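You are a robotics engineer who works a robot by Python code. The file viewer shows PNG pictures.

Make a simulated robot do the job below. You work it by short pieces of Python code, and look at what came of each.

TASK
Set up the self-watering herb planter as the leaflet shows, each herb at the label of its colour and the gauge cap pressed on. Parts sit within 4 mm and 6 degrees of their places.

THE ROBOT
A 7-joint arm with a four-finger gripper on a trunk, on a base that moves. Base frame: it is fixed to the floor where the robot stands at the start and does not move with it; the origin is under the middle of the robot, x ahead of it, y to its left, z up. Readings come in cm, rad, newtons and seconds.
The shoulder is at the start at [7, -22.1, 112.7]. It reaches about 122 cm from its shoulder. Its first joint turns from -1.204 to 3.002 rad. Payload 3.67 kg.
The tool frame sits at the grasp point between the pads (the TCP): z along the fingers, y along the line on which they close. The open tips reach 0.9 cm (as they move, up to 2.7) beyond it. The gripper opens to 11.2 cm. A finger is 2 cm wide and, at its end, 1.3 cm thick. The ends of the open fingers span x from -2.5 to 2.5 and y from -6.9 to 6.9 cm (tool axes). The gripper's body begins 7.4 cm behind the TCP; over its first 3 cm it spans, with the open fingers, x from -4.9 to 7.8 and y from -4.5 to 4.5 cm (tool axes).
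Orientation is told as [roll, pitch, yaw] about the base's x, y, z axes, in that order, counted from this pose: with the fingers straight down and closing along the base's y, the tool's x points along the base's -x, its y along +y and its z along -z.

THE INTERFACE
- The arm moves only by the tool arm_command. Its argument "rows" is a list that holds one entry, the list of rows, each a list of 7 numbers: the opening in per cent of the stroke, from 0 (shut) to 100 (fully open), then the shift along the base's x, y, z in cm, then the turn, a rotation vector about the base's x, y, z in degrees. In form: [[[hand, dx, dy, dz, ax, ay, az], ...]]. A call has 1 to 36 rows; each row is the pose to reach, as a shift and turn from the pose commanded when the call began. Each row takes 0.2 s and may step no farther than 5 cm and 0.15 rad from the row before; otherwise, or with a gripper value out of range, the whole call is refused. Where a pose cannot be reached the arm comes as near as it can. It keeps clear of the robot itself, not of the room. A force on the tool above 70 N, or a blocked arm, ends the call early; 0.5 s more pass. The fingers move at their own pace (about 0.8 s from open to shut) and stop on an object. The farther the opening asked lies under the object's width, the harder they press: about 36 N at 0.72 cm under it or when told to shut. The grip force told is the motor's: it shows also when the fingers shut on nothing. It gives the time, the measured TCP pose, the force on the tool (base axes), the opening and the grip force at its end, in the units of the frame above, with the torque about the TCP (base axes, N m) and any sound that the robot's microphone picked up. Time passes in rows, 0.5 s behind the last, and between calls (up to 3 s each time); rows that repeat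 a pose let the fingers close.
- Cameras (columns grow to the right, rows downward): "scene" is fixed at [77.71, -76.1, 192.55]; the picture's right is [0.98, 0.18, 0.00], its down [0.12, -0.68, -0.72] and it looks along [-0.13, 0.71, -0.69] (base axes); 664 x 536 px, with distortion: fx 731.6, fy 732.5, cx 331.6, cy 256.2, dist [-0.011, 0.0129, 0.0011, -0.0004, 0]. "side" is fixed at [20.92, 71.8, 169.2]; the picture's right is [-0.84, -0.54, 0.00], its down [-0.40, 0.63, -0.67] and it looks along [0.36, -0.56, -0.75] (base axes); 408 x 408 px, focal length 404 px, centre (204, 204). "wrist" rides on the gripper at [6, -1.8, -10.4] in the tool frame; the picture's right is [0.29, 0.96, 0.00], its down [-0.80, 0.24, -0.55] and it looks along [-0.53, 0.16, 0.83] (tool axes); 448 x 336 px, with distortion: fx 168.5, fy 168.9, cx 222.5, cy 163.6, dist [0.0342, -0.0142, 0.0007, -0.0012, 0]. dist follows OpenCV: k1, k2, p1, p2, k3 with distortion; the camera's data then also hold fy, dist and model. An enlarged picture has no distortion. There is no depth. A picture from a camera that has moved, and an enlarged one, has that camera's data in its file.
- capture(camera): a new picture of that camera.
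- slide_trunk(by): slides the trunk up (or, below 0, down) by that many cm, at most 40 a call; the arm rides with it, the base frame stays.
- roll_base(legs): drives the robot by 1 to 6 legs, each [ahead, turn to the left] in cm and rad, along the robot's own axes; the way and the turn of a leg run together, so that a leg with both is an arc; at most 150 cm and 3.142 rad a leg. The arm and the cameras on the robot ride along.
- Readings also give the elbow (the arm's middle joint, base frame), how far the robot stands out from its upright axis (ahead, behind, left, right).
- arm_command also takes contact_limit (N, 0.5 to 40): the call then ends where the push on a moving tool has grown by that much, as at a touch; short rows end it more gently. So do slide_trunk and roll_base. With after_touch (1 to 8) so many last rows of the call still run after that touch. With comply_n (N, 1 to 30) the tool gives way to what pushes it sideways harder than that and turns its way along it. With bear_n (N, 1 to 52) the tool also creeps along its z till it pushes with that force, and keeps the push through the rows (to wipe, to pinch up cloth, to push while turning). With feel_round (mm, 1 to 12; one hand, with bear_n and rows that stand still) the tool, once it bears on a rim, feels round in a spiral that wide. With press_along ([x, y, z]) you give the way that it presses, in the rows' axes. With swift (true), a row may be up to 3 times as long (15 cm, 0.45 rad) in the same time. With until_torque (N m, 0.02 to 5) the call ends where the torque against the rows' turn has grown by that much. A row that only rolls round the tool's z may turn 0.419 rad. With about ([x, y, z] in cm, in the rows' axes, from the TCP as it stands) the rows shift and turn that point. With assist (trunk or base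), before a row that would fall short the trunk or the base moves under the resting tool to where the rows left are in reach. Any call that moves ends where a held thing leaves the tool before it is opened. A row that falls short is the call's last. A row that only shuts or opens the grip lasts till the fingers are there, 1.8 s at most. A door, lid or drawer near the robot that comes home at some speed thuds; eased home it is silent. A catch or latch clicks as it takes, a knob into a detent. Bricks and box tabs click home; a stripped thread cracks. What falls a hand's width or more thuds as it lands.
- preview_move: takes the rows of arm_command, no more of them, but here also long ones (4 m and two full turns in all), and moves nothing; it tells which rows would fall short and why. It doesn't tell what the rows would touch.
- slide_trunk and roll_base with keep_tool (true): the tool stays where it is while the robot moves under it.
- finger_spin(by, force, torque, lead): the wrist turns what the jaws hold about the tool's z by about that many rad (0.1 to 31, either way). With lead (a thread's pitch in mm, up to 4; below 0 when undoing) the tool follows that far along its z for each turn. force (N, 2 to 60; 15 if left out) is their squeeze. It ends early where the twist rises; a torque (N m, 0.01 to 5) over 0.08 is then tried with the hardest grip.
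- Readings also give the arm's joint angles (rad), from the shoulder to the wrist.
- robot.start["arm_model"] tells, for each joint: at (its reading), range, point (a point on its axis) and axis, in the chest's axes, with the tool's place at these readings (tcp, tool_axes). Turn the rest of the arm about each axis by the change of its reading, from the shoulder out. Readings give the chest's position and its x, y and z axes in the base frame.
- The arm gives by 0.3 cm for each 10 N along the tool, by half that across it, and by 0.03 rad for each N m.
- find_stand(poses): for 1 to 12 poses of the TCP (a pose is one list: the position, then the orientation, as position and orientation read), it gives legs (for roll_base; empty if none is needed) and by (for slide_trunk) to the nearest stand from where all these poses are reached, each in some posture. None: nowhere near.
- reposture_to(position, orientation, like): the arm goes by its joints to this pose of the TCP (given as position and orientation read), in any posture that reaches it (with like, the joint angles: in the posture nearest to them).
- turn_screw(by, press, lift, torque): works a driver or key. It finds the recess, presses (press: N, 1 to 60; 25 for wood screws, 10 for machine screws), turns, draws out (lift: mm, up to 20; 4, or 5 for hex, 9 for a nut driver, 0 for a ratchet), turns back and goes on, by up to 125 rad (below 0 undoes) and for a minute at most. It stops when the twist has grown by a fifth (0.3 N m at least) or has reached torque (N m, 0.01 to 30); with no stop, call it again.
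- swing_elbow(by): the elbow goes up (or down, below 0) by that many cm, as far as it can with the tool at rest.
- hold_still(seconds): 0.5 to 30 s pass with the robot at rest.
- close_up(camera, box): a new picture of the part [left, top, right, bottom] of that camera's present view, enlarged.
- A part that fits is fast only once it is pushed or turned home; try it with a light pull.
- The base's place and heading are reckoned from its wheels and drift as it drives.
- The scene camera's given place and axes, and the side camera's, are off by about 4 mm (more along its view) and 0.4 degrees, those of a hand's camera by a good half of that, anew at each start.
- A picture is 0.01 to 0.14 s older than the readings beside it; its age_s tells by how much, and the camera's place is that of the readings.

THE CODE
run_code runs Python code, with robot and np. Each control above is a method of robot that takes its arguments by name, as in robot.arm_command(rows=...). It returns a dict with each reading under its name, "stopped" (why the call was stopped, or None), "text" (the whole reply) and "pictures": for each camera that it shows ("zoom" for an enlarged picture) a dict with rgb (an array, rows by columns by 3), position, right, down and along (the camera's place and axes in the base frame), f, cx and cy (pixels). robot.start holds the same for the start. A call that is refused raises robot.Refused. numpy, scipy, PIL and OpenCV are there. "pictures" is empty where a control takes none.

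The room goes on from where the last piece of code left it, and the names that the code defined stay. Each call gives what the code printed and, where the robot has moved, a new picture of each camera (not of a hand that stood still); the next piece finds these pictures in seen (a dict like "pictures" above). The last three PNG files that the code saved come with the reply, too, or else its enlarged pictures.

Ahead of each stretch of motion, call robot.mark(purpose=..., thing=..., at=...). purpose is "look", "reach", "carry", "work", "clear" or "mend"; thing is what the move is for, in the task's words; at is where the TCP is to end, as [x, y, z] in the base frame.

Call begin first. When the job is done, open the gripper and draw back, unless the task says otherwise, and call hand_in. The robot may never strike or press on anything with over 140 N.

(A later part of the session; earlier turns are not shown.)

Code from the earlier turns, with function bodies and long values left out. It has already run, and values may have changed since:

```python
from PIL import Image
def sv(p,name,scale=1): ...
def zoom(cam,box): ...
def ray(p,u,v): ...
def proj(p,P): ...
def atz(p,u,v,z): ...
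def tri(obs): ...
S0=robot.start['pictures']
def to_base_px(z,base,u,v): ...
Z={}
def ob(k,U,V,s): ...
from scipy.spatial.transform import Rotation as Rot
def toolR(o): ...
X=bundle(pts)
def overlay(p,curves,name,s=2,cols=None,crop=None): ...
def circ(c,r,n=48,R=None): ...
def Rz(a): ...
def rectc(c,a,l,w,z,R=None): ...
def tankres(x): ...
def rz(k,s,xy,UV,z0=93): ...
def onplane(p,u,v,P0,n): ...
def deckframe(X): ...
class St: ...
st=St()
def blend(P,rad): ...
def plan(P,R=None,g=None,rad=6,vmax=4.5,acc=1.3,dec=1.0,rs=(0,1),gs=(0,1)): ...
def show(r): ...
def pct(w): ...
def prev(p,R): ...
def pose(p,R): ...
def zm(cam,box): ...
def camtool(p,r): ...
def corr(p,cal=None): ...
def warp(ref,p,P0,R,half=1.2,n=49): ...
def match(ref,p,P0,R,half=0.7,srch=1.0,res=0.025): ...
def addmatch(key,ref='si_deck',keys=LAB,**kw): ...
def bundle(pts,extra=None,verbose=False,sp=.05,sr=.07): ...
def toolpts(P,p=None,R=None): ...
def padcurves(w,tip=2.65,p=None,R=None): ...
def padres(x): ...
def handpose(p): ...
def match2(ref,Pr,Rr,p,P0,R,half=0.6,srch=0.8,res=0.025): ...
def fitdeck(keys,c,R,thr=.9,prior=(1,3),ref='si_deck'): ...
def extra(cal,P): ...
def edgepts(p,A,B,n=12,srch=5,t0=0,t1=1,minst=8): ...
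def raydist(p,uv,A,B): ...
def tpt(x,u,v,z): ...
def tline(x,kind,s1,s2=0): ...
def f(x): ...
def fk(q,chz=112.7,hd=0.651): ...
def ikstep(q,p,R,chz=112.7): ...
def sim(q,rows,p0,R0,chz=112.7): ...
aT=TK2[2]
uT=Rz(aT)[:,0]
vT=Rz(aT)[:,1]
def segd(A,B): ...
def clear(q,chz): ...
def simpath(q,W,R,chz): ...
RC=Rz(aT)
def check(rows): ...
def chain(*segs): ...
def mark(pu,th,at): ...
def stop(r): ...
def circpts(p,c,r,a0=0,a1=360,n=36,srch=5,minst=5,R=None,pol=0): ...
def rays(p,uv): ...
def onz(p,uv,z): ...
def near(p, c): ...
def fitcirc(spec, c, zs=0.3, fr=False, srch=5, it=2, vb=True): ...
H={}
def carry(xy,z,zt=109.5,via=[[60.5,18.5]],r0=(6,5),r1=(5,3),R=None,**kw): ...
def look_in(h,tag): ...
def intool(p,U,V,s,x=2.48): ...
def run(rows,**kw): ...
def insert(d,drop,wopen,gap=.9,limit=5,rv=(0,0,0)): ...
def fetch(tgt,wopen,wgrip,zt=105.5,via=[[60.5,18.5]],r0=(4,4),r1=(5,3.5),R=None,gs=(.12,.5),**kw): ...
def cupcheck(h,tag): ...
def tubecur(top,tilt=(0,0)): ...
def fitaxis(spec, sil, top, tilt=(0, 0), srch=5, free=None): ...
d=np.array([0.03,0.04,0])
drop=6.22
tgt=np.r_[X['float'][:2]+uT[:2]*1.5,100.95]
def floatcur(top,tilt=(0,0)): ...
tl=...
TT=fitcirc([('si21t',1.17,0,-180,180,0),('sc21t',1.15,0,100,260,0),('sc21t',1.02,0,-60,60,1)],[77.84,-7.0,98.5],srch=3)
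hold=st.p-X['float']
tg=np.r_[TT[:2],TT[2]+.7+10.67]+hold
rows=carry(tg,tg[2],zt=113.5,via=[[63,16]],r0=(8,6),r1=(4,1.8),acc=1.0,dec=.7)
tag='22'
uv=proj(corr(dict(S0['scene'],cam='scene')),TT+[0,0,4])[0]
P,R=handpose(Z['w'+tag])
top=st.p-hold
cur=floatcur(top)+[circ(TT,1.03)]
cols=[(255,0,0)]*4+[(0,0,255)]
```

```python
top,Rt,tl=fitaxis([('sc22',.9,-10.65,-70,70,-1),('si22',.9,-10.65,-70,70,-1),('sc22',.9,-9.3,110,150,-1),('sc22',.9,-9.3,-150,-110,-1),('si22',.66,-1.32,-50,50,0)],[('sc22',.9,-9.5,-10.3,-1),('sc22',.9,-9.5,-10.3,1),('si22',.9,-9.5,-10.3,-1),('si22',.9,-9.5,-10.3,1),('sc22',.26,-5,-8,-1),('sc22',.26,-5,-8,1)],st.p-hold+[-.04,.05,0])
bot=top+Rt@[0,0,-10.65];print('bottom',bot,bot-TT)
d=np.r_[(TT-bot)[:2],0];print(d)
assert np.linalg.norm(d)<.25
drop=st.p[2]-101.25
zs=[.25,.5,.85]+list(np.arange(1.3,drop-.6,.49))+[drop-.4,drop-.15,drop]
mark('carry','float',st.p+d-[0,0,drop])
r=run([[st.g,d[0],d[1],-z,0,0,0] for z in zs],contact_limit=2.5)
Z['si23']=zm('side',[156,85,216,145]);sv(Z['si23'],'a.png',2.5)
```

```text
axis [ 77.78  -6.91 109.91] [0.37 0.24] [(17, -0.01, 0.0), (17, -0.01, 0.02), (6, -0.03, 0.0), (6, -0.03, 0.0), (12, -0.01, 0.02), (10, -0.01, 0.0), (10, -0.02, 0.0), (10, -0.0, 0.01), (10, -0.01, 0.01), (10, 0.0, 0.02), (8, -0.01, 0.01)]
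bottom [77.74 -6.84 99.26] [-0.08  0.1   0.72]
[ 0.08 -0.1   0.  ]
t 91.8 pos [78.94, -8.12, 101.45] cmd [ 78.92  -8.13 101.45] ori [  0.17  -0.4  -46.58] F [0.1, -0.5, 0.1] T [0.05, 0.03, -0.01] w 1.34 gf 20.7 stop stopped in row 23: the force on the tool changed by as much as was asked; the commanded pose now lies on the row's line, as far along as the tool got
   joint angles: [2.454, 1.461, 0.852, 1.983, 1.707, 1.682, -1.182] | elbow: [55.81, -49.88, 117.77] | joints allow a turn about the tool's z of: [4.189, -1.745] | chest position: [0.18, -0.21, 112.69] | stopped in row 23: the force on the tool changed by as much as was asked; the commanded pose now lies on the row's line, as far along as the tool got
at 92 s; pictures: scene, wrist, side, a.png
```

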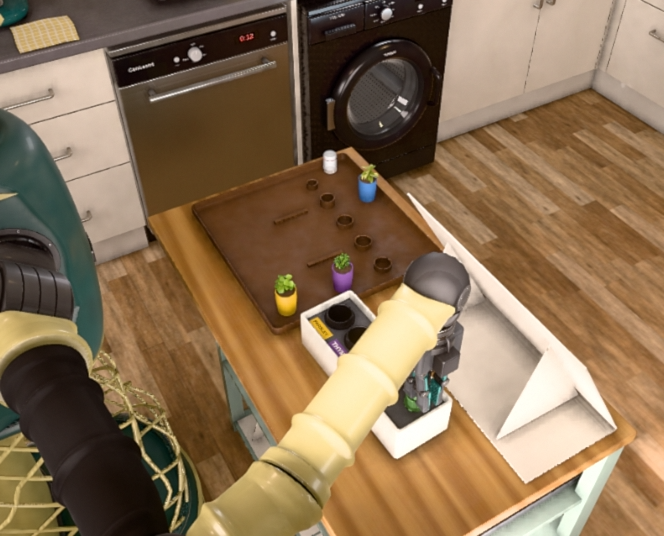

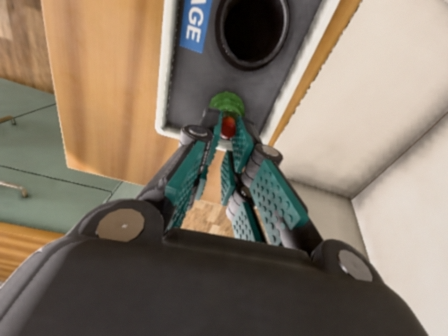

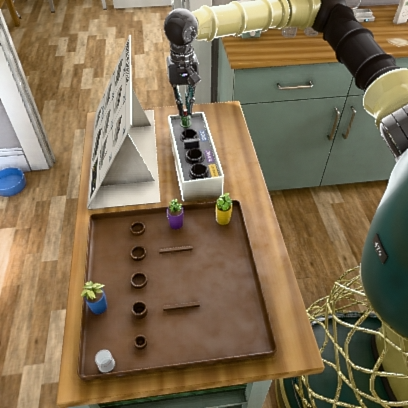

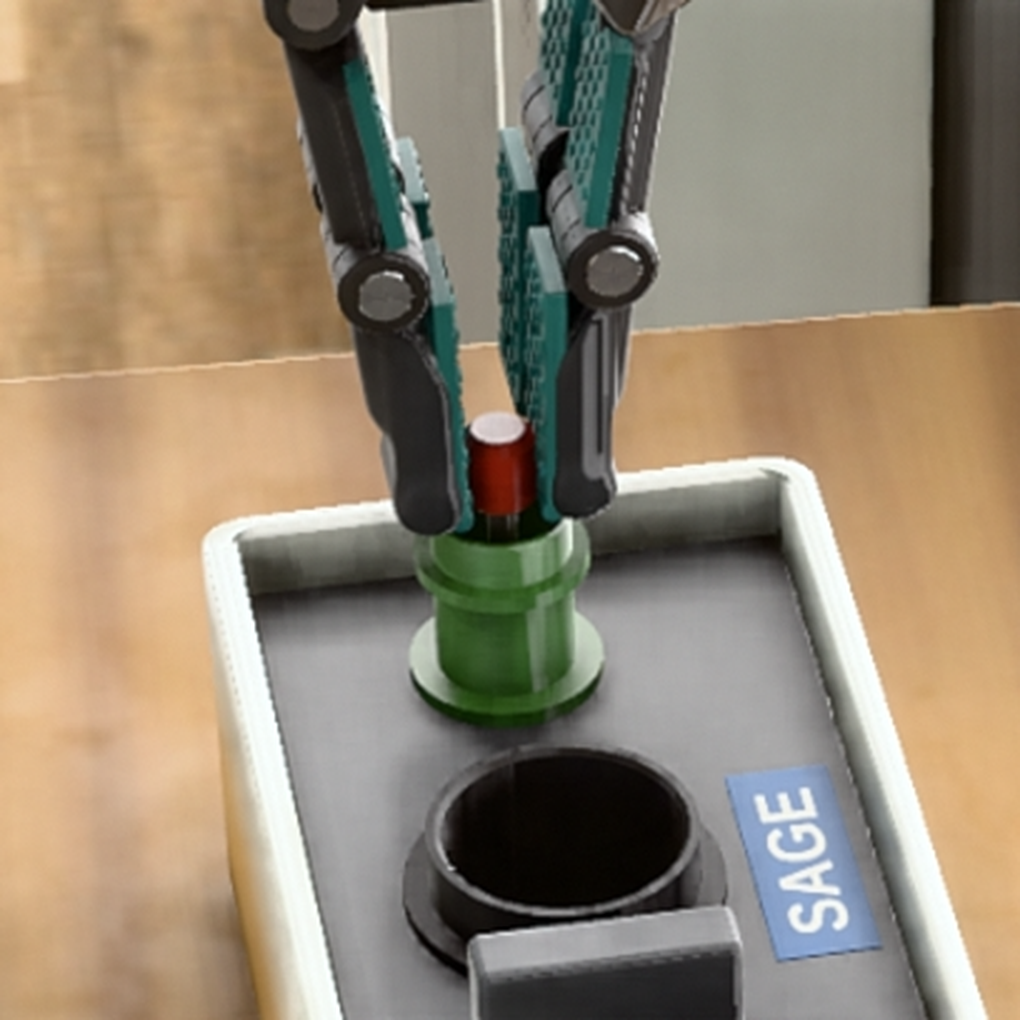

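```python
mark('clear','float',st.p)
r=run([[pct(2.7),0,0,0,0,0,0]])
tgt=np.r_[X['capring'][:2]+[.02,-.02],93.5]
rows=fetch(tgt,5.0,2.2,zt=107,via=[[62,16]],r1=(12,8),gs=(.15,.6));check(rows)
mark('reach','gauge cap',tgt)
r=run(rows)
Z['w24']=zm('wrist',[165,80,285,170]);Z['si24']=zm('side',[65,310,145,390]);Z['sc24t']=zm('scene',[360,345,470,435]);Z['si24t']=zm('side',[156,85,216,145])
P,R=handpose(Z['w24']);print('hand',P,'off',P-st.p)
def capcur(ring,tilt=(0,0)):
    Rt=Rot.from_rotvec([tilt[0],tilt[1],0]).as_matrix()
    return [circ(ring+Rt@[0,0,dz],r_,R=Rt) for r_,dz in((1.56,0),(1.3,.95),(1.58,-3.5))]
overlay(Z['w24'],capcur(X['capring']),'a.png',2);overlay(Z['si24'],capcur(X['capring']),'b.png',2)
overlay(Z['sc24t'],[circ(TT,1.17),circ(np.r_[TT[:2],95.52],1.7)],'c.png',2)
```

```text
t 92.3 pos [78.88, -8.05, 101.45] cmd [ 78.92  -8.13 101.45] ori [  0.17  -0.34 -46.58] F [0.4, 0.0, 0.4] T [0.01, -0.03, 0.02] w 2.67 gf 0.0 stop None
   mean force: [-0.09, -0.01, -0.48] | joint angles: [2.452, 1.463, 0.852, 1.981, 1.707, 1.682, -1.183] | elbow: [55.81, -49.88, 117.77] | joints allow a turn about the tool's z of: [4.189, -1.745] | chest position: [0.18, -0.21, 112.69]
27 rows; leaflet clearance [15.37 11.49  8.08  5.64] | every row is in reach
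t 99.0 pos [51.98, 58.14, 93.49] cmd [52.02 58.15 93.5 ] ori [  0.23  -0.17 -46.29] F [-0.1, 0.7, -0.3] T [0.02, 0.03, -0.03] w 2.9 gf 28.2 stop None
   mean force: [-0.09, 0.1, 0.67] | joint angles: [1.967, 0.127, 1.077, 1.48, 2.028, 1.206, -0.517] | elbow: [59.99, 13.59, 131.43] | joints allow a turn about the tool's z of: [4.014, -2.443] | chest position: [0.03, 0.06, 112.81]
hand [52.22 57.89 93.37] off [ 0.2  -0.27 -0.13]
at 99 s; pictures: scene, wrist, side, a.png, b.png, c.png
```

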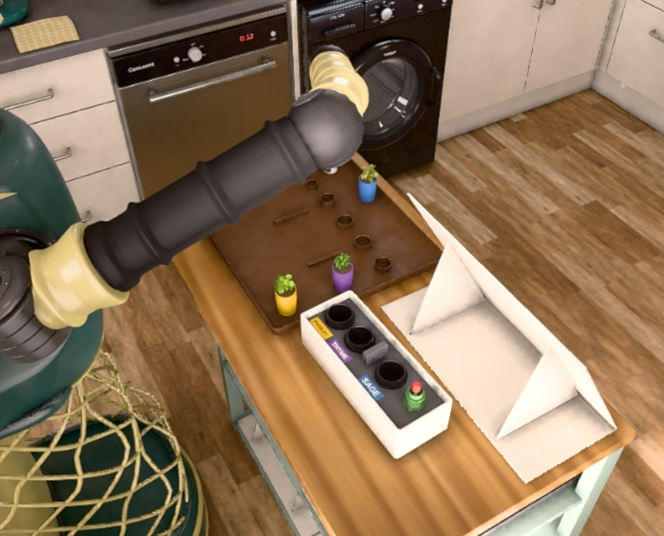

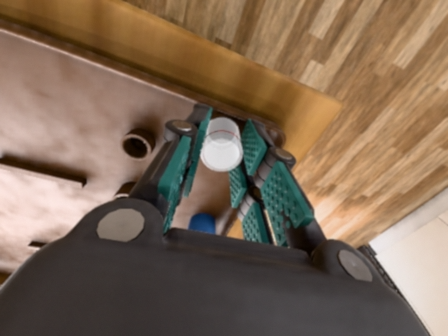

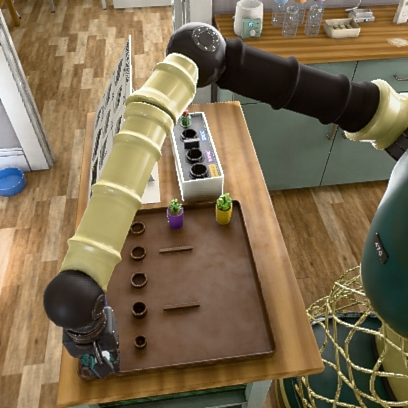

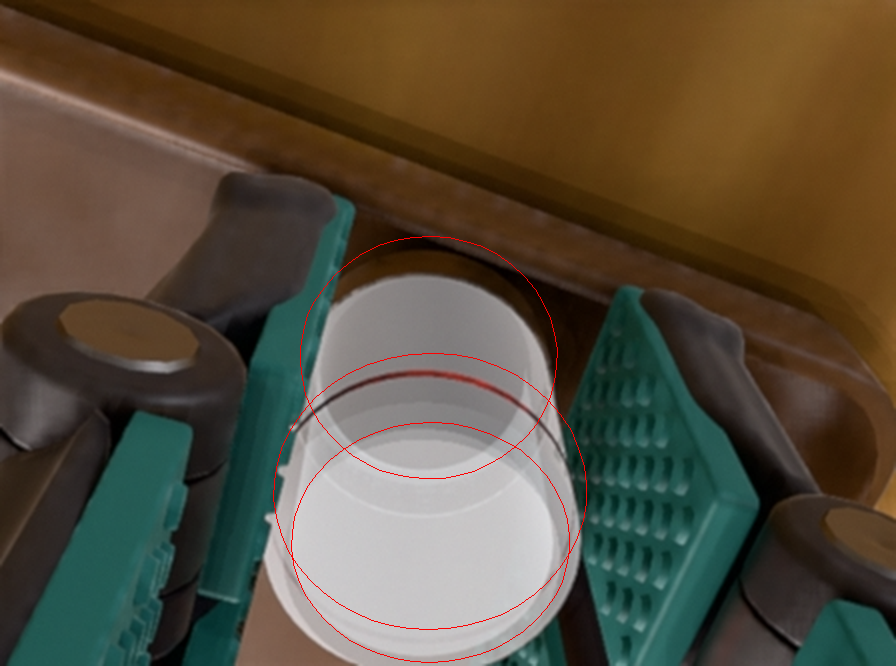

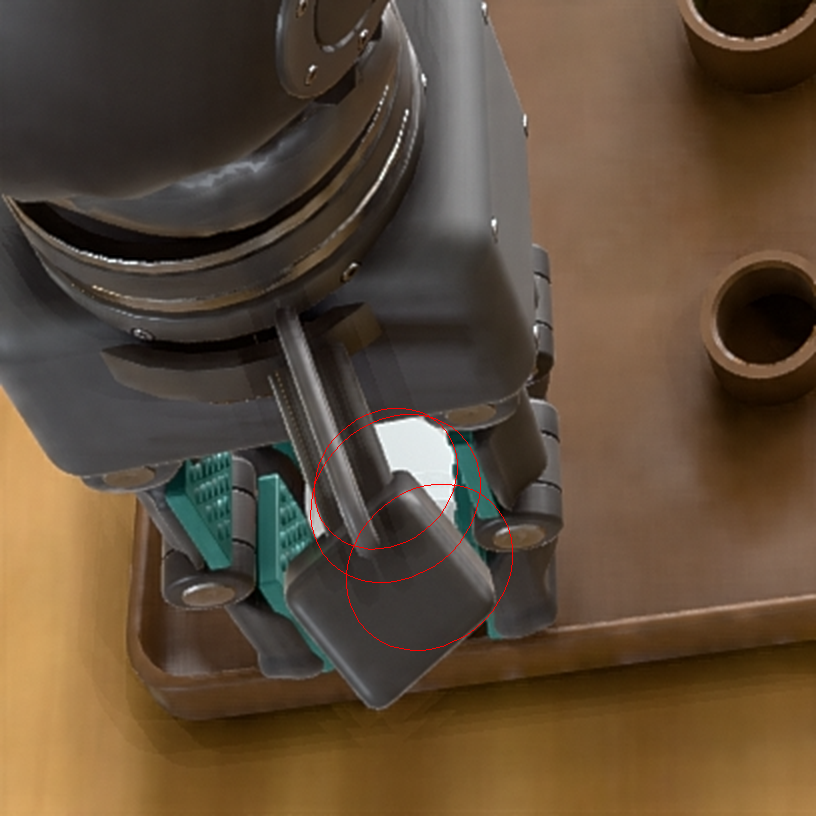

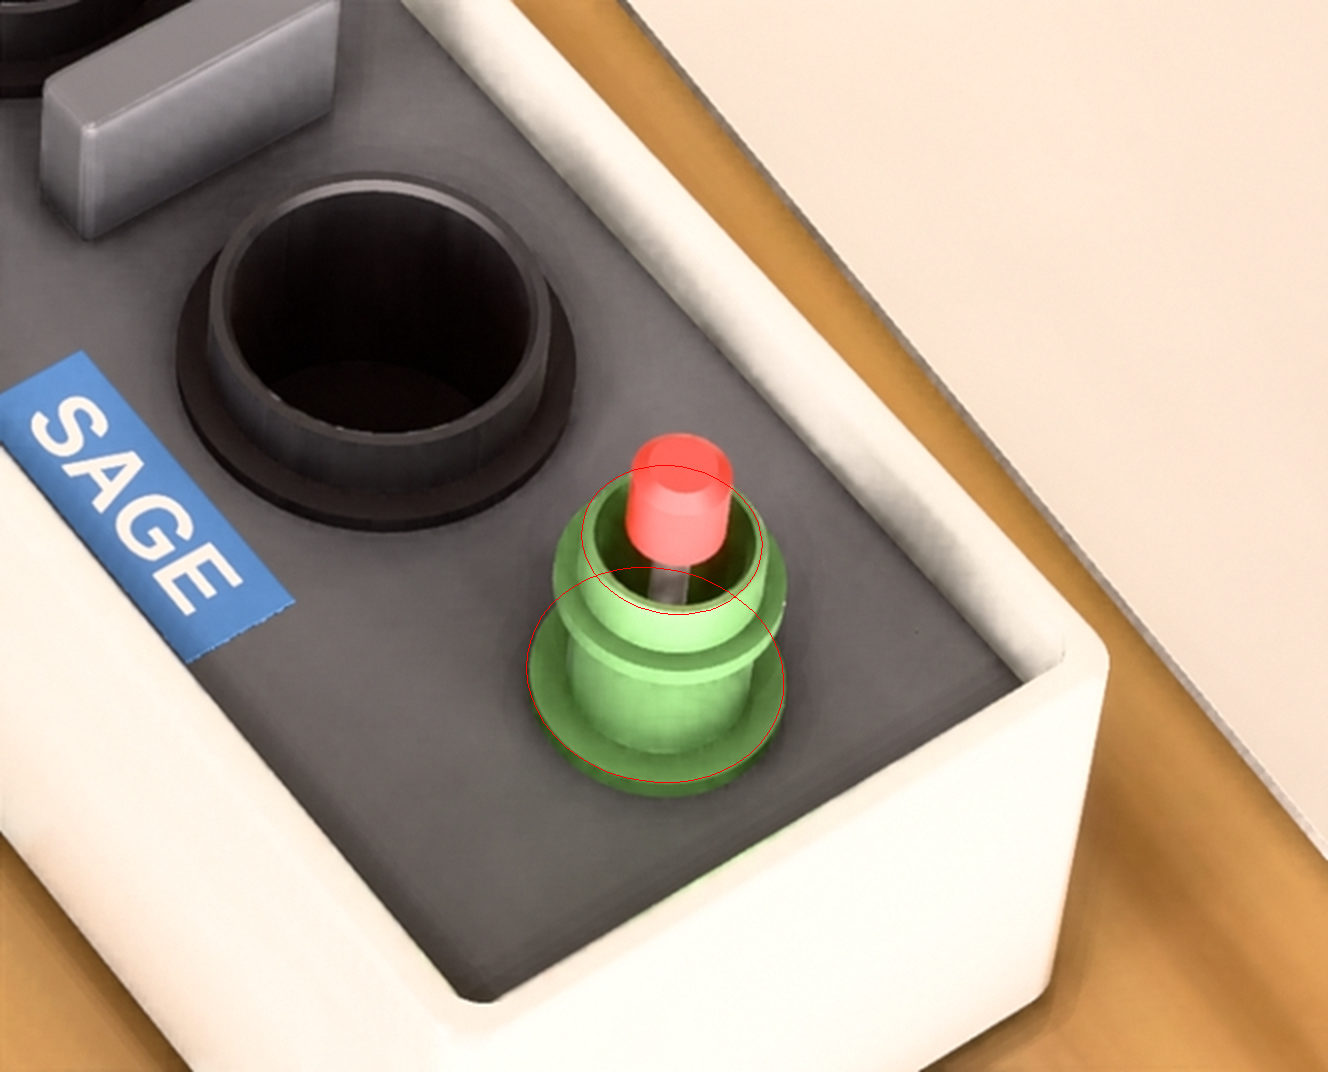

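```python
TT=np.array([77.83,-6.95,98.53])
tg=np.r_[TT[:2]+[.05,-.08],TT[2]+.7+4.45]
rows=carry(tg,tg[2],zt=109,via=[[62,16]],r0=(9,9),r1=(4.5,2.5),acc=1.1,dec=.7);check(rows)
mark('carry','gauge cap',tg)
r=run(rows)
tag='25'
uv=proj(corr(dict(S0['side'],cam='side')),TT+[0,0,2])[0];Z['si'+tag]=zm('side',[uv[0]-30,uv[1]-30,uv[0]+30,uv[1]+30])
uv=proj(corr(dict(S0['scene'],cam='scene')),TT+[0,0,2])[0];Z['sc'+tag]=zm('scene',[uv[0]-55,uv[1]-45,uv[0]+55,uv[1]+45])
Z['w'+tag]=zm('wrist',[165,80,285,170])
P,R=handpose(Z['w'+tag]);print('hand',P,'off',P-st.p)
ring=st.p-[.05,-.08,.97]
cur=capcur(ring)+[circ(TT,1.17),circ(TT-[0,0,.77],1.54)];cols=[(255,0,0)]*3+[(0,0,255)]*2
overlay(Z['w'+tag],cur,'a.png',2.5,cols);overlay(Z['sc'+tag],cur,'b.png',3,cols,crop=(600,300,1400,1300));overlay(Z['si'+tag],cur,'c.png',4,cols,crop=(450,400,1200,1300))
```

```text
25 rows; leaflet clearance [15.28 12.52  9.28  5.74] | every row is in reach
t 105.2 pos [77.97, -7.12, 103.57] cmd [ 77.88  -7.03 103.68] ori [  0.34  -0.17 -46.29] F [-0.2, 0.3, 0.7] T [0.04, 0.05, -0.02] w 2.9 gf 27.6 stop None
   joint angles: [2.484, 1.438, 0.855, 1.993, 1.742, 1.7, -1.159] | elbow: [56.18, -49.61, 119.07] | joints allow a turn about the tool's z of: [4.014, -1.745] | chest position: [0.08, -0.06, 112.73]
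hand [ 78.22  -7.21 103.47] off [ 0.34 -0.18 -0.21]
at 105 s; pictures: scene, wrist, side, a.png, b.png, c.png
```

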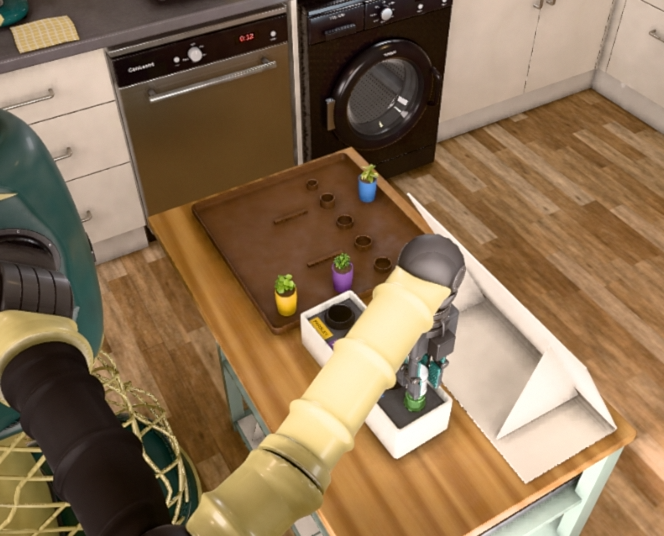

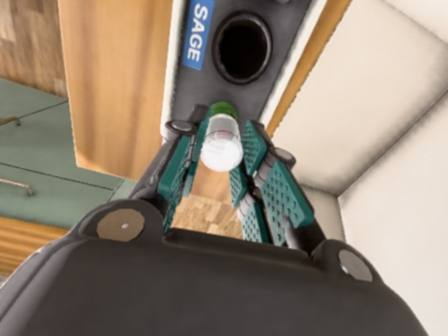

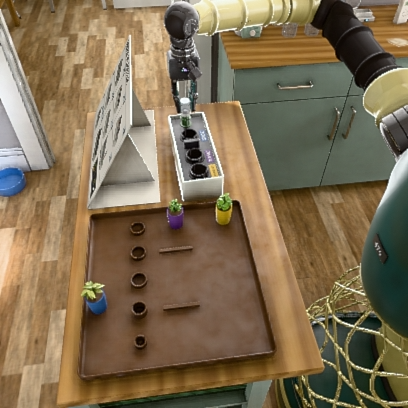

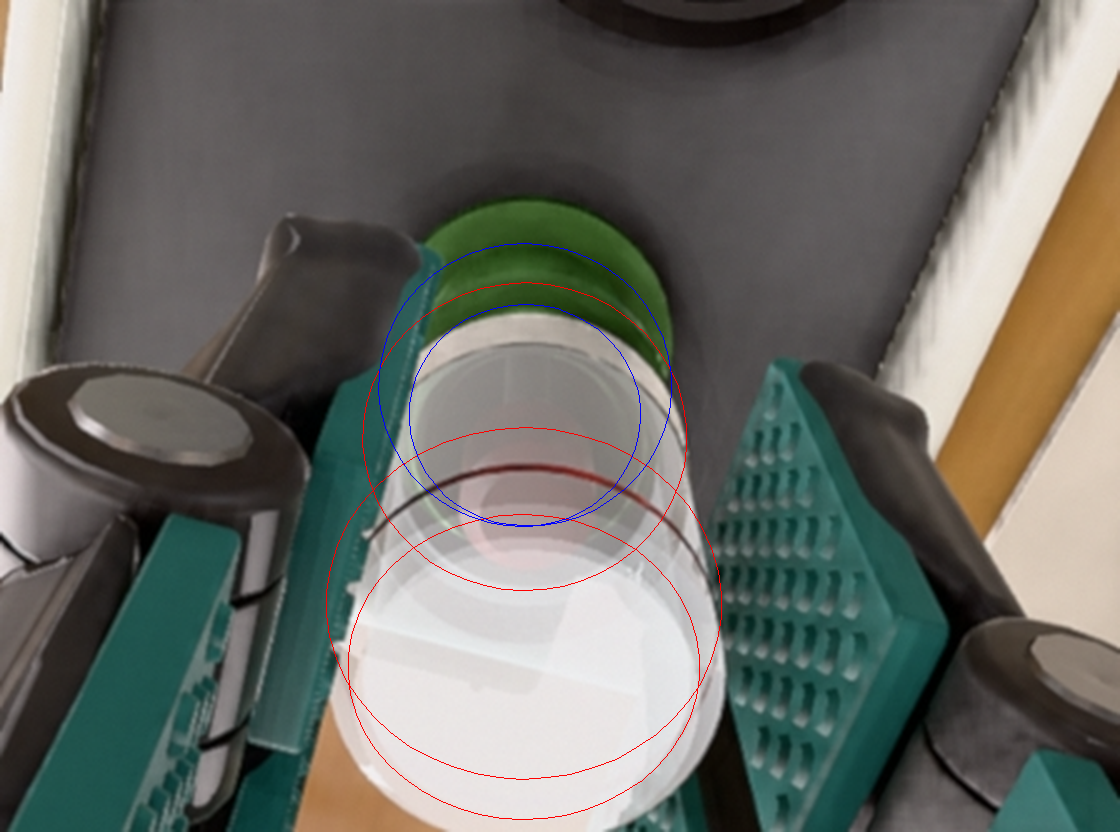

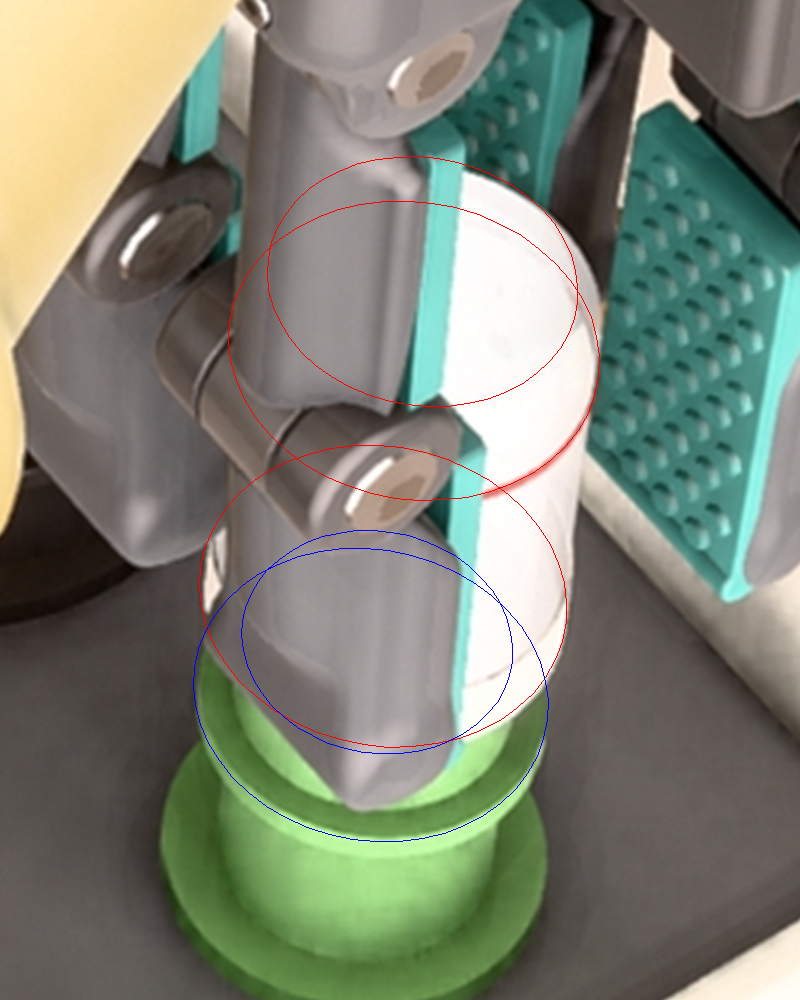

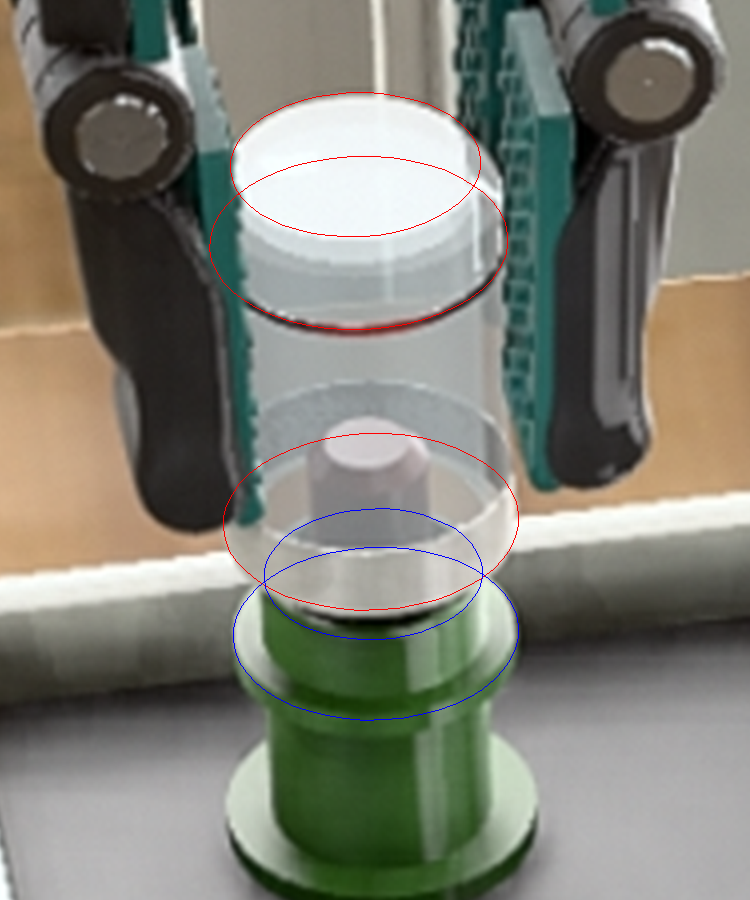

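```python
z0=st.p[2]
zs=[.3,.55,.75,.92,1.08,1.24,1.4,1.55,1.7,1.85,2.0,2.15,2.3,2.4]
mark('work','gauge cap',st.p-[0,0,1.4])
r=run([[st.g,0,0,-z,0,0,0] for z in zs],contact_limit=25)
print(r['text']);print('down',z0-r['position'][2])
Z['si26']=zm('side',[156,85,216,145]);Z['sc26']=zm('scene',[360,345,470,435])
ringS=TT+[0,0,-.77+3.58]
cur=[circ(ringS,1.56),circ(TT-[0,0,.77],1.56)]
overlay(Z['si26'],cur,'a.png',4,crop=(450,400,1200,1300));overlay(Z['sc26'],cur,'b.png',3,crop=(600,400,1400,1300))
```

```text
t 108.3 pos [77.88, -6.96, 102.16] cmd [ 77.88  -7.03 101.28] ori [  0.46  -0.23 -46.18] F [1.1, -0.7, 21.7] T [0.01, 0.12, -0.01] w 2.9 gf 29.3 stop None
   joint angles: [2.47, 1.445, 0.843, 2.0, 1.726, 1.676, -1.159] | elbow: [56.23, -49.65, 118.65] | joints allow a turn about the tool's z of: [4.014, -1.745] | chest position: [-0.06, -0.03, 112.69] | heard: snap
clock: 108.3
position: [77.88, -6.96, 102.16]
orientation: [0.008, -0.004, -0.806]
ft_force: [1.1, -0.7, 21.7]
wrist_torque: [0.01, 0.12, -0.01]
gripper_width: 2.9
gripper_force: 29.3
joint angles: [2.47, 1.445, 0.843, 2.0, 1.726, 1.676, -1.159]
elbow: [56.23, -49.65, 118.65]
joints allow a turn about the tool's z of: [4.014, -1.745]
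trunk travel left (down, up): [-57.5, 26.5]
robot x, y, heading: [0.19, 0.01, 0.651]
stands out: [63.1, 28.0, 30.0, 81.8]
chest position: [-0.06, -0.03, 112.69]
chest axes: [[0.7959, 0.6054, 0.001], [-0.6054, 0.7959, -0.0003], [-0.001, -0.0003, 1.0]]
heard: snap
down 1.5200000000000102
at 108 s; pictures: scene, wrist, side, a.png, b.png
```

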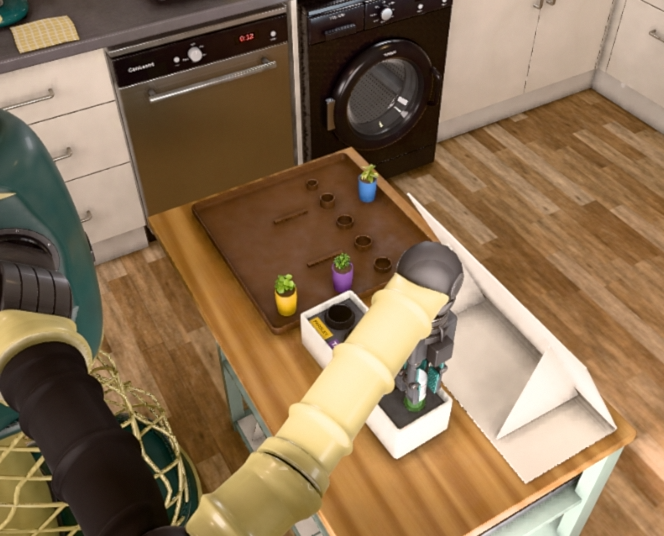

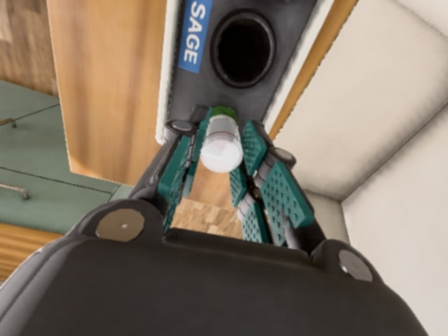

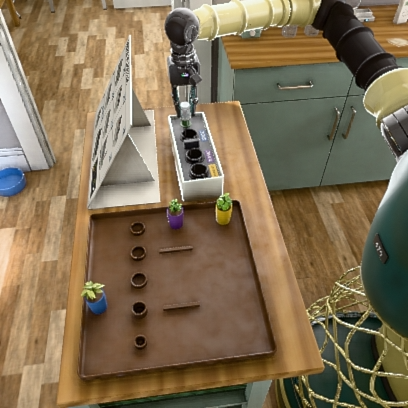

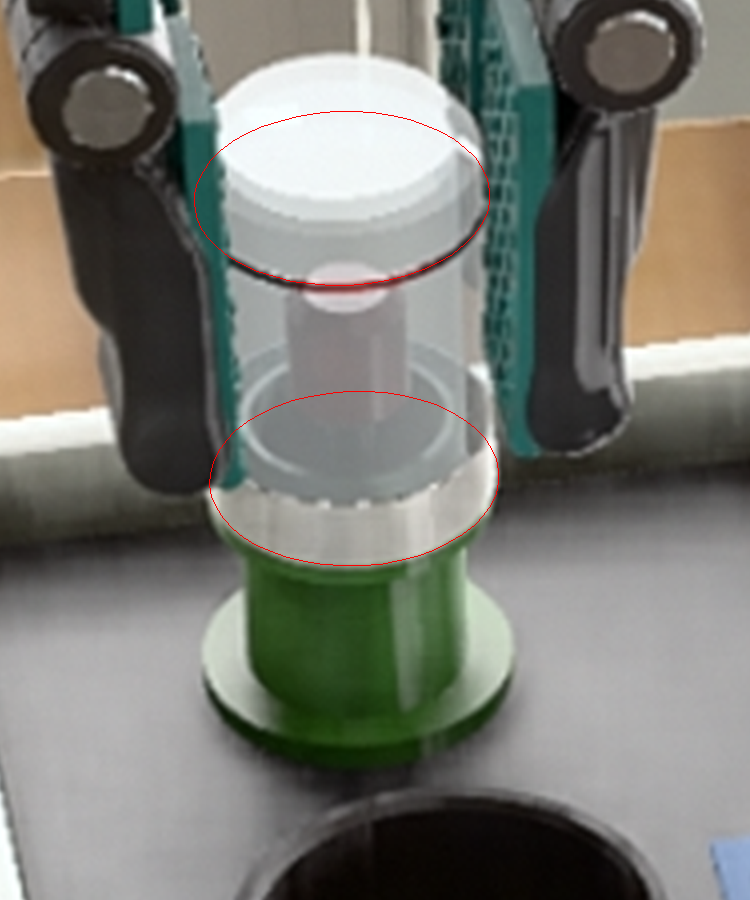

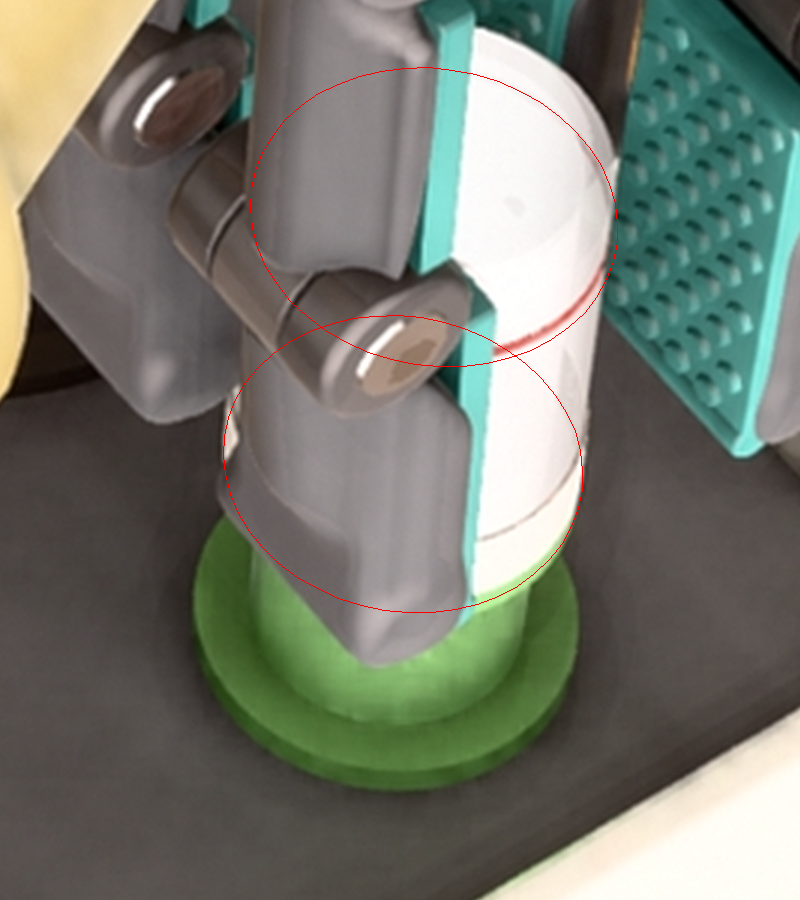

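```python
mark('clear','gauge cap',st.p+[0,0,.8])
r=run([[st.g,0,0,.45,0,0,0],[st.g,0,0,.8,0,0,0],[pct(4.4),0,0,.8,0,0,0]])
tgt=np.r_[X['blue'][:2]+[.02,-.02],95.65]
rows=fetch(tgt,6.3,3.4,zt=109,via=[[62,16]],r0=(3.5,5),r1=(9,6.5),gs=(.1,.5));check(rows)
mark('reach','sage (blue herb)',tgt)
r=run(rows)
Z['w27']=zm('wrist',[150,75,300,188]);Z['si27']=zm('side',[55,255,135,335]);Z['sc27t']=zm('scene',[360,335,470,425]);Z['si27t']=zm('side',[156,85,216,145])
overlay(Z['w27'],[circ(X['blue'],2.0)],'a.png',2);overlay(Z['si27'],[circ(X['blue'],2.0)],'b.png',2);sv(Z['sc27t'],'c.png',1.5)
```

```text
t 109.2 pos [77.91, -7.07, 102.03] cmd [ 77.88  -7.03 102.08] ori [  0.4   -0.23 -46.29] F [-0.3, -0.1, 0.1] T [0.01, 0.0, 0.01] w 4.34 gf 0.2 stop None
   joint angles: [2.471, 1.447, 0.841, 2.0, 1.726, 1.677, -1.159] | elbow: [55.99, -49.53, 118.45] | joints allow a turn about the tool's z of: [4.014, -1.745] | chest position: [0.0, -0.04, 112.85]
25 rows; leaflet clearance [18.04 10.3   8.77  4.95] | every row is in reach
t 115.1 pos [61.88, 49.69, 95.69] cmd [61.93 49.62 95.65] ori [  0.23  -0.29 -46.29] F [0.2, 0.2, 3.0] T [0.0, 0.01, 0.01] w 3.91 gf 20.8 stop None
   mean force: [-0.02, 0.07, 2.61] | joint angles: [2.005, 0.325, 1.044, 1.555, 2.007, 1.232, -0.637] | elbow: [63.83, 4.26, 132.52] | joints allow a turn about the tool's z of: [4.014, -2.443] | chest position: [0.08, -0.07, 112.9]
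at 115 s; pictures: scene, wrist, side, a.png, b.png, c.png
```

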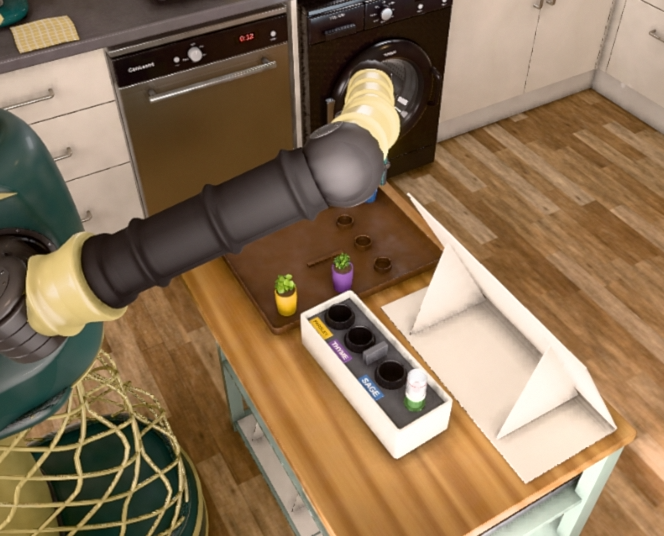

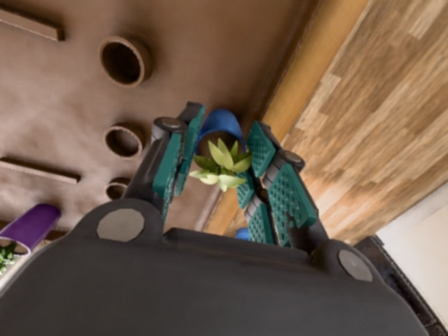

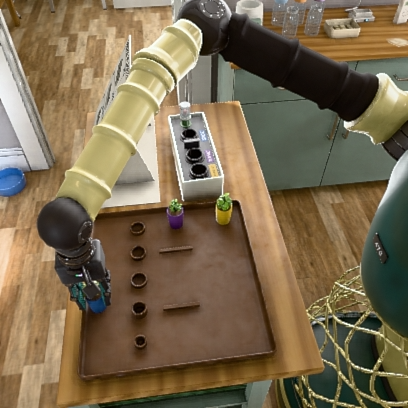

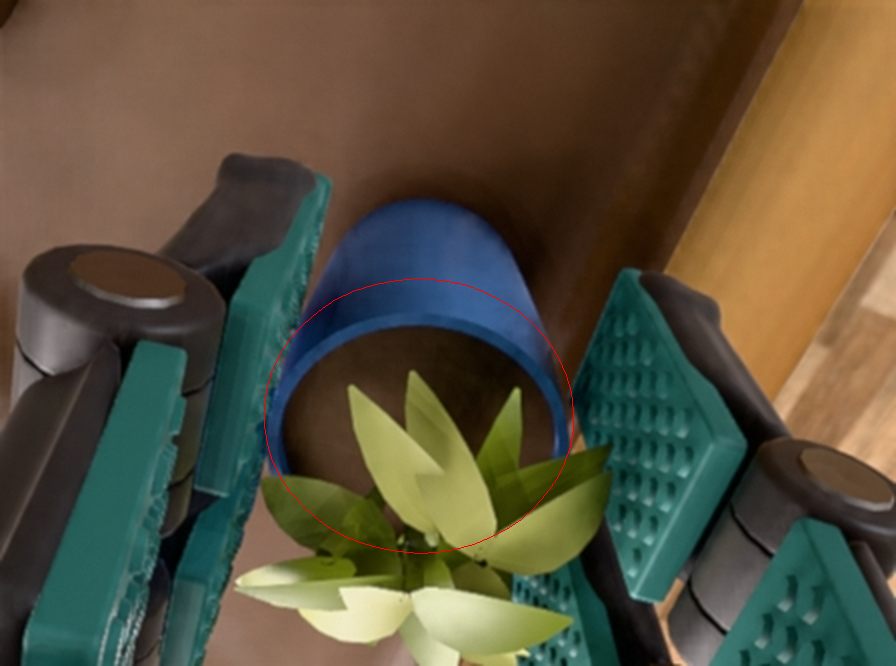

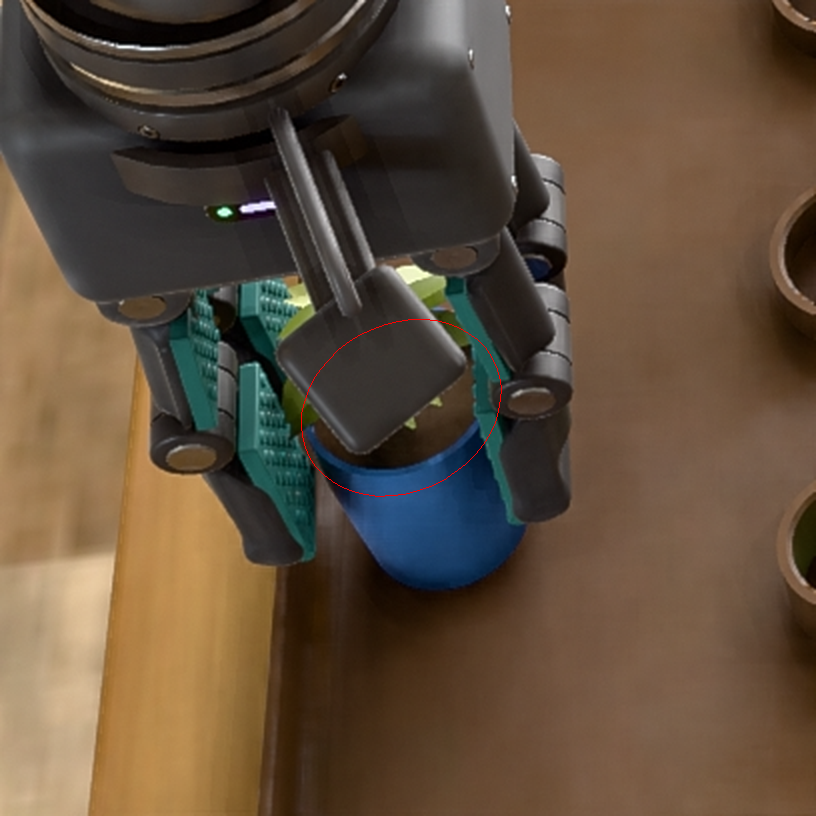

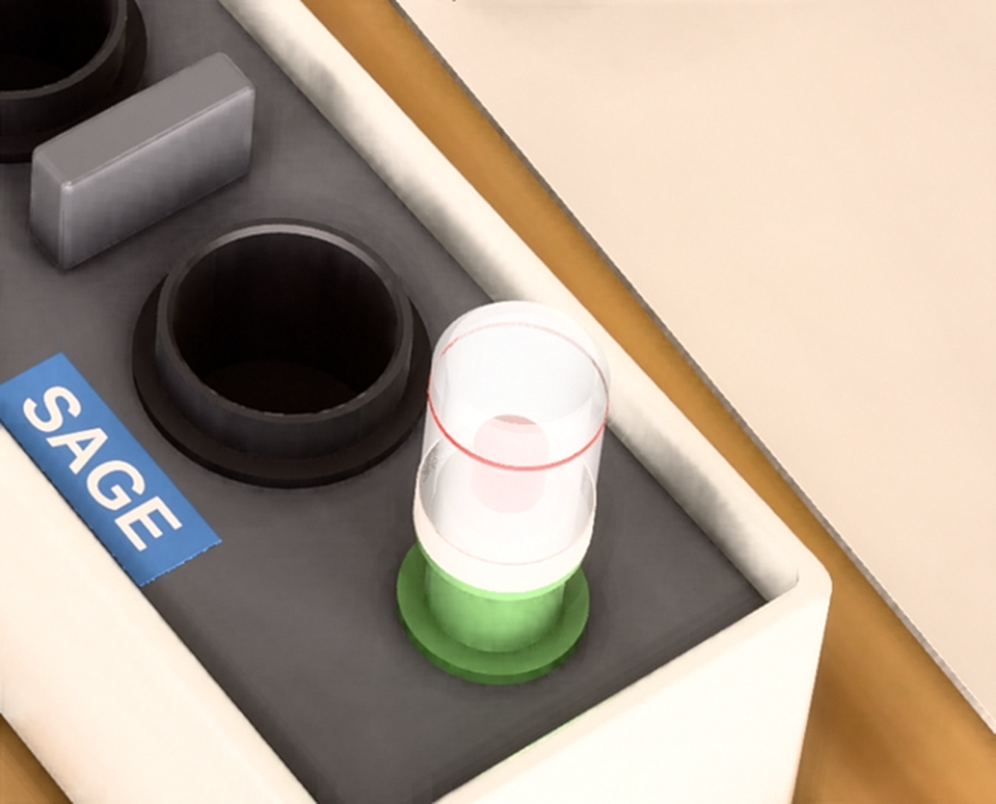

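```python
def potcur(top,tilt=(0,0)):
    Rt=Rot.from_rotvec([tilt[0],tilt[1],0]).as_matrix()
    return [circ(top+Rt@[0,0,dz],r_,R=Rt) for r_,dz in((2.0,0),(1.7,-5.25))]
Z['sc27']=zm('scene',[335,150,405,220])
overlay(Z['w27'],potcur(X['blue']),'a.png',2);overlay(Z['si27'],potcur(X['blue']),'b.png',2)
i1=overlay(Z['sc27'],potcur(X['blue']),None,1.2);i2=overlay(Z['si_p1'],potcur(X['blue']),None,3,crop=(50,20,550,663))
im=Image.new('RGB',(i1.width+i2.width,643));im.paste(i1,(0,0));im.paste(i2,(i1.width,0));im.save('c.png')
P,R=handpose(Z['w27']);print('hand',P,'off',P-st.p)
```

```text
hand [62.04 49.61 95.52] off [ 0.12 -0.01 -0.13]
at 115 s; pictures: a.png, b.png, c.png
```

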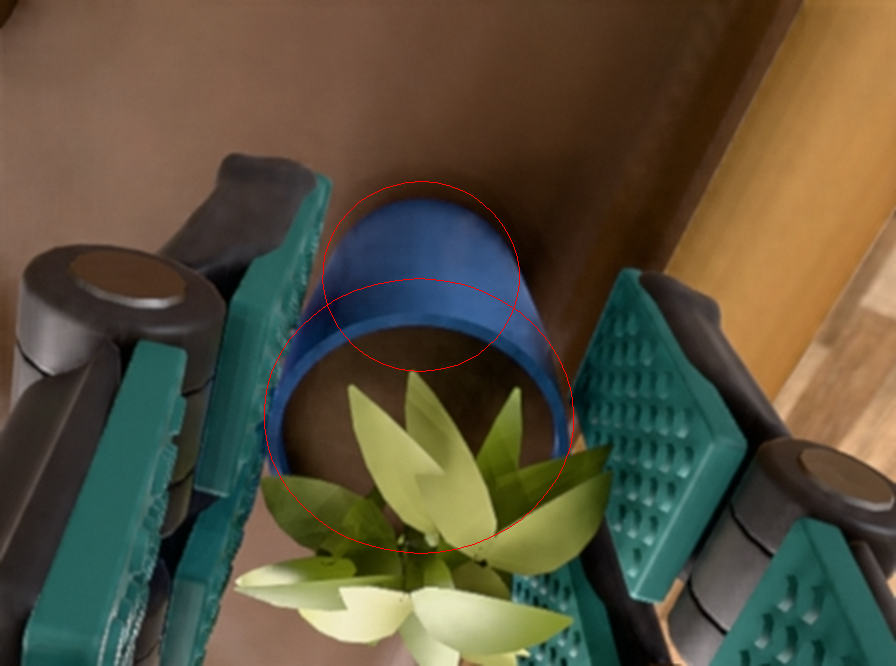

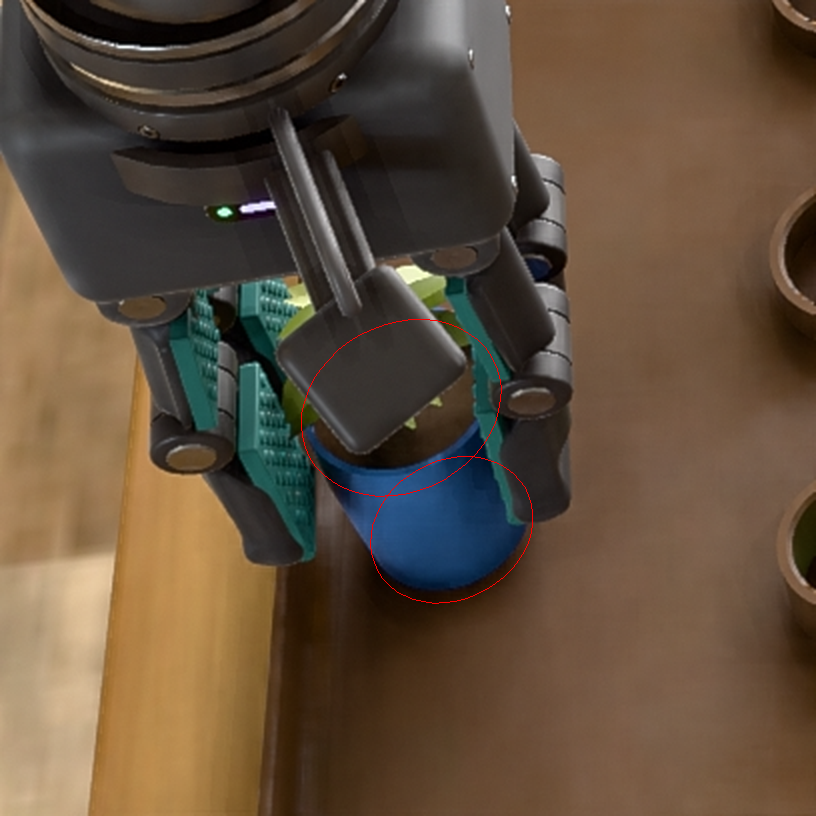

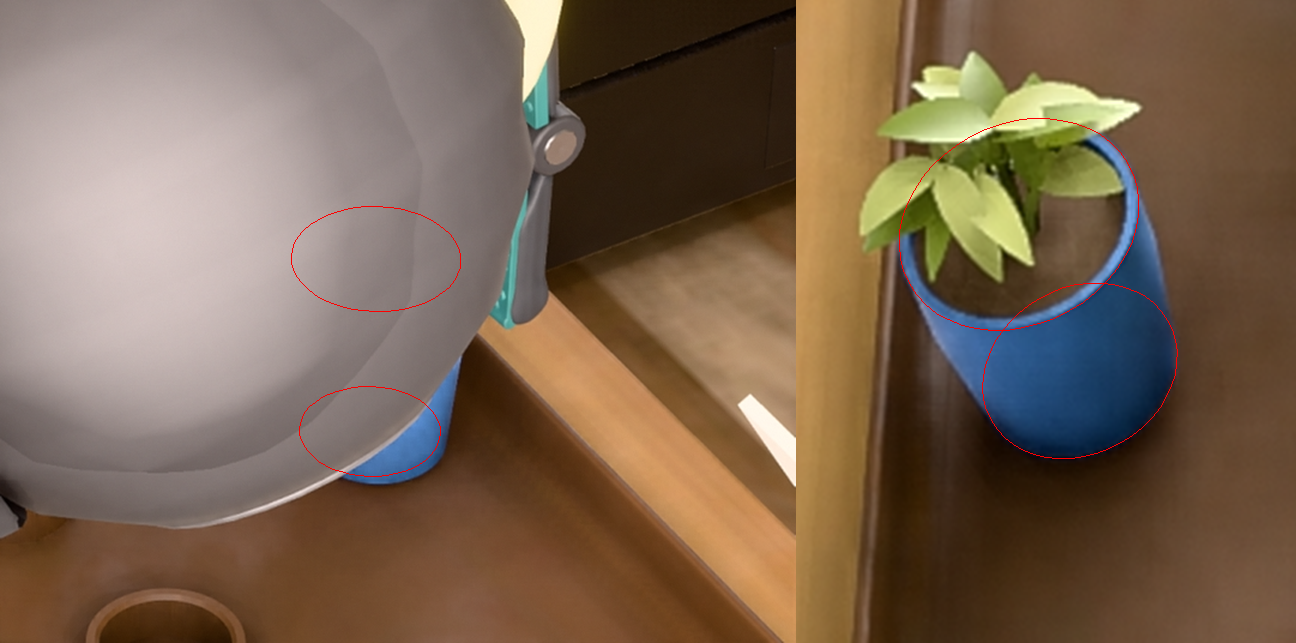

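```python
top,Rt,tl=fitaxis([('si27',2.0,0,-45,45,0),('si27',1.7,-5.25,-60,60,0),('sc27',1.7,-5.25,-10,80,0),('w27',1.82,0,-90,90,1)],[],X['blue']+uT*.5+[0,0,.1],tilt=np.radians(2.5)*vT[:2],srch=6)
print('top rel',Rz(aT).T@(top-st.p),'tilt about u,v',np.degrees(Rz(aT).T@np.r_[tl,0]))
overlay(Z['w27'],potcur(top,tl),'a.png',2);overlay(Z['si27'],potcur(top,tl),'b.png',2)
CP={}
for k,sp in (('h3',[('sc27t',130,230),('sc27t',-80,80)]),):
    CP[k]=fitcirc([('sc27t',2.73,-1.0,-90,60,0),('sc27t',2.33,0,140,220,0),('si27t',2.33,0,-60,60,-1)],H[k]+[0,0,1.25],srch=3);print(CP[k]-H[k])
```

```text
axis [62.29 49.25 94.34] [2.44 2.06] [(9, 0.0, 0.04), (15, -0.0, 0.02), (11, -0.01, 0.02), (5, 0.02, 0.03)]
top rel [ 0.52  0.01 -1.31] tilt about u,v [0.19 3.19 0.  ]
 fit [73.58 -2.53 96.49] dr 0.000 [(10, 0.06, 0.03), (10, 0.01, 0.03), (15, -0.0, 0.02)]
[ 0.05 -0.06  1.29]
at 115 s; pictures: a.png, b.png
```

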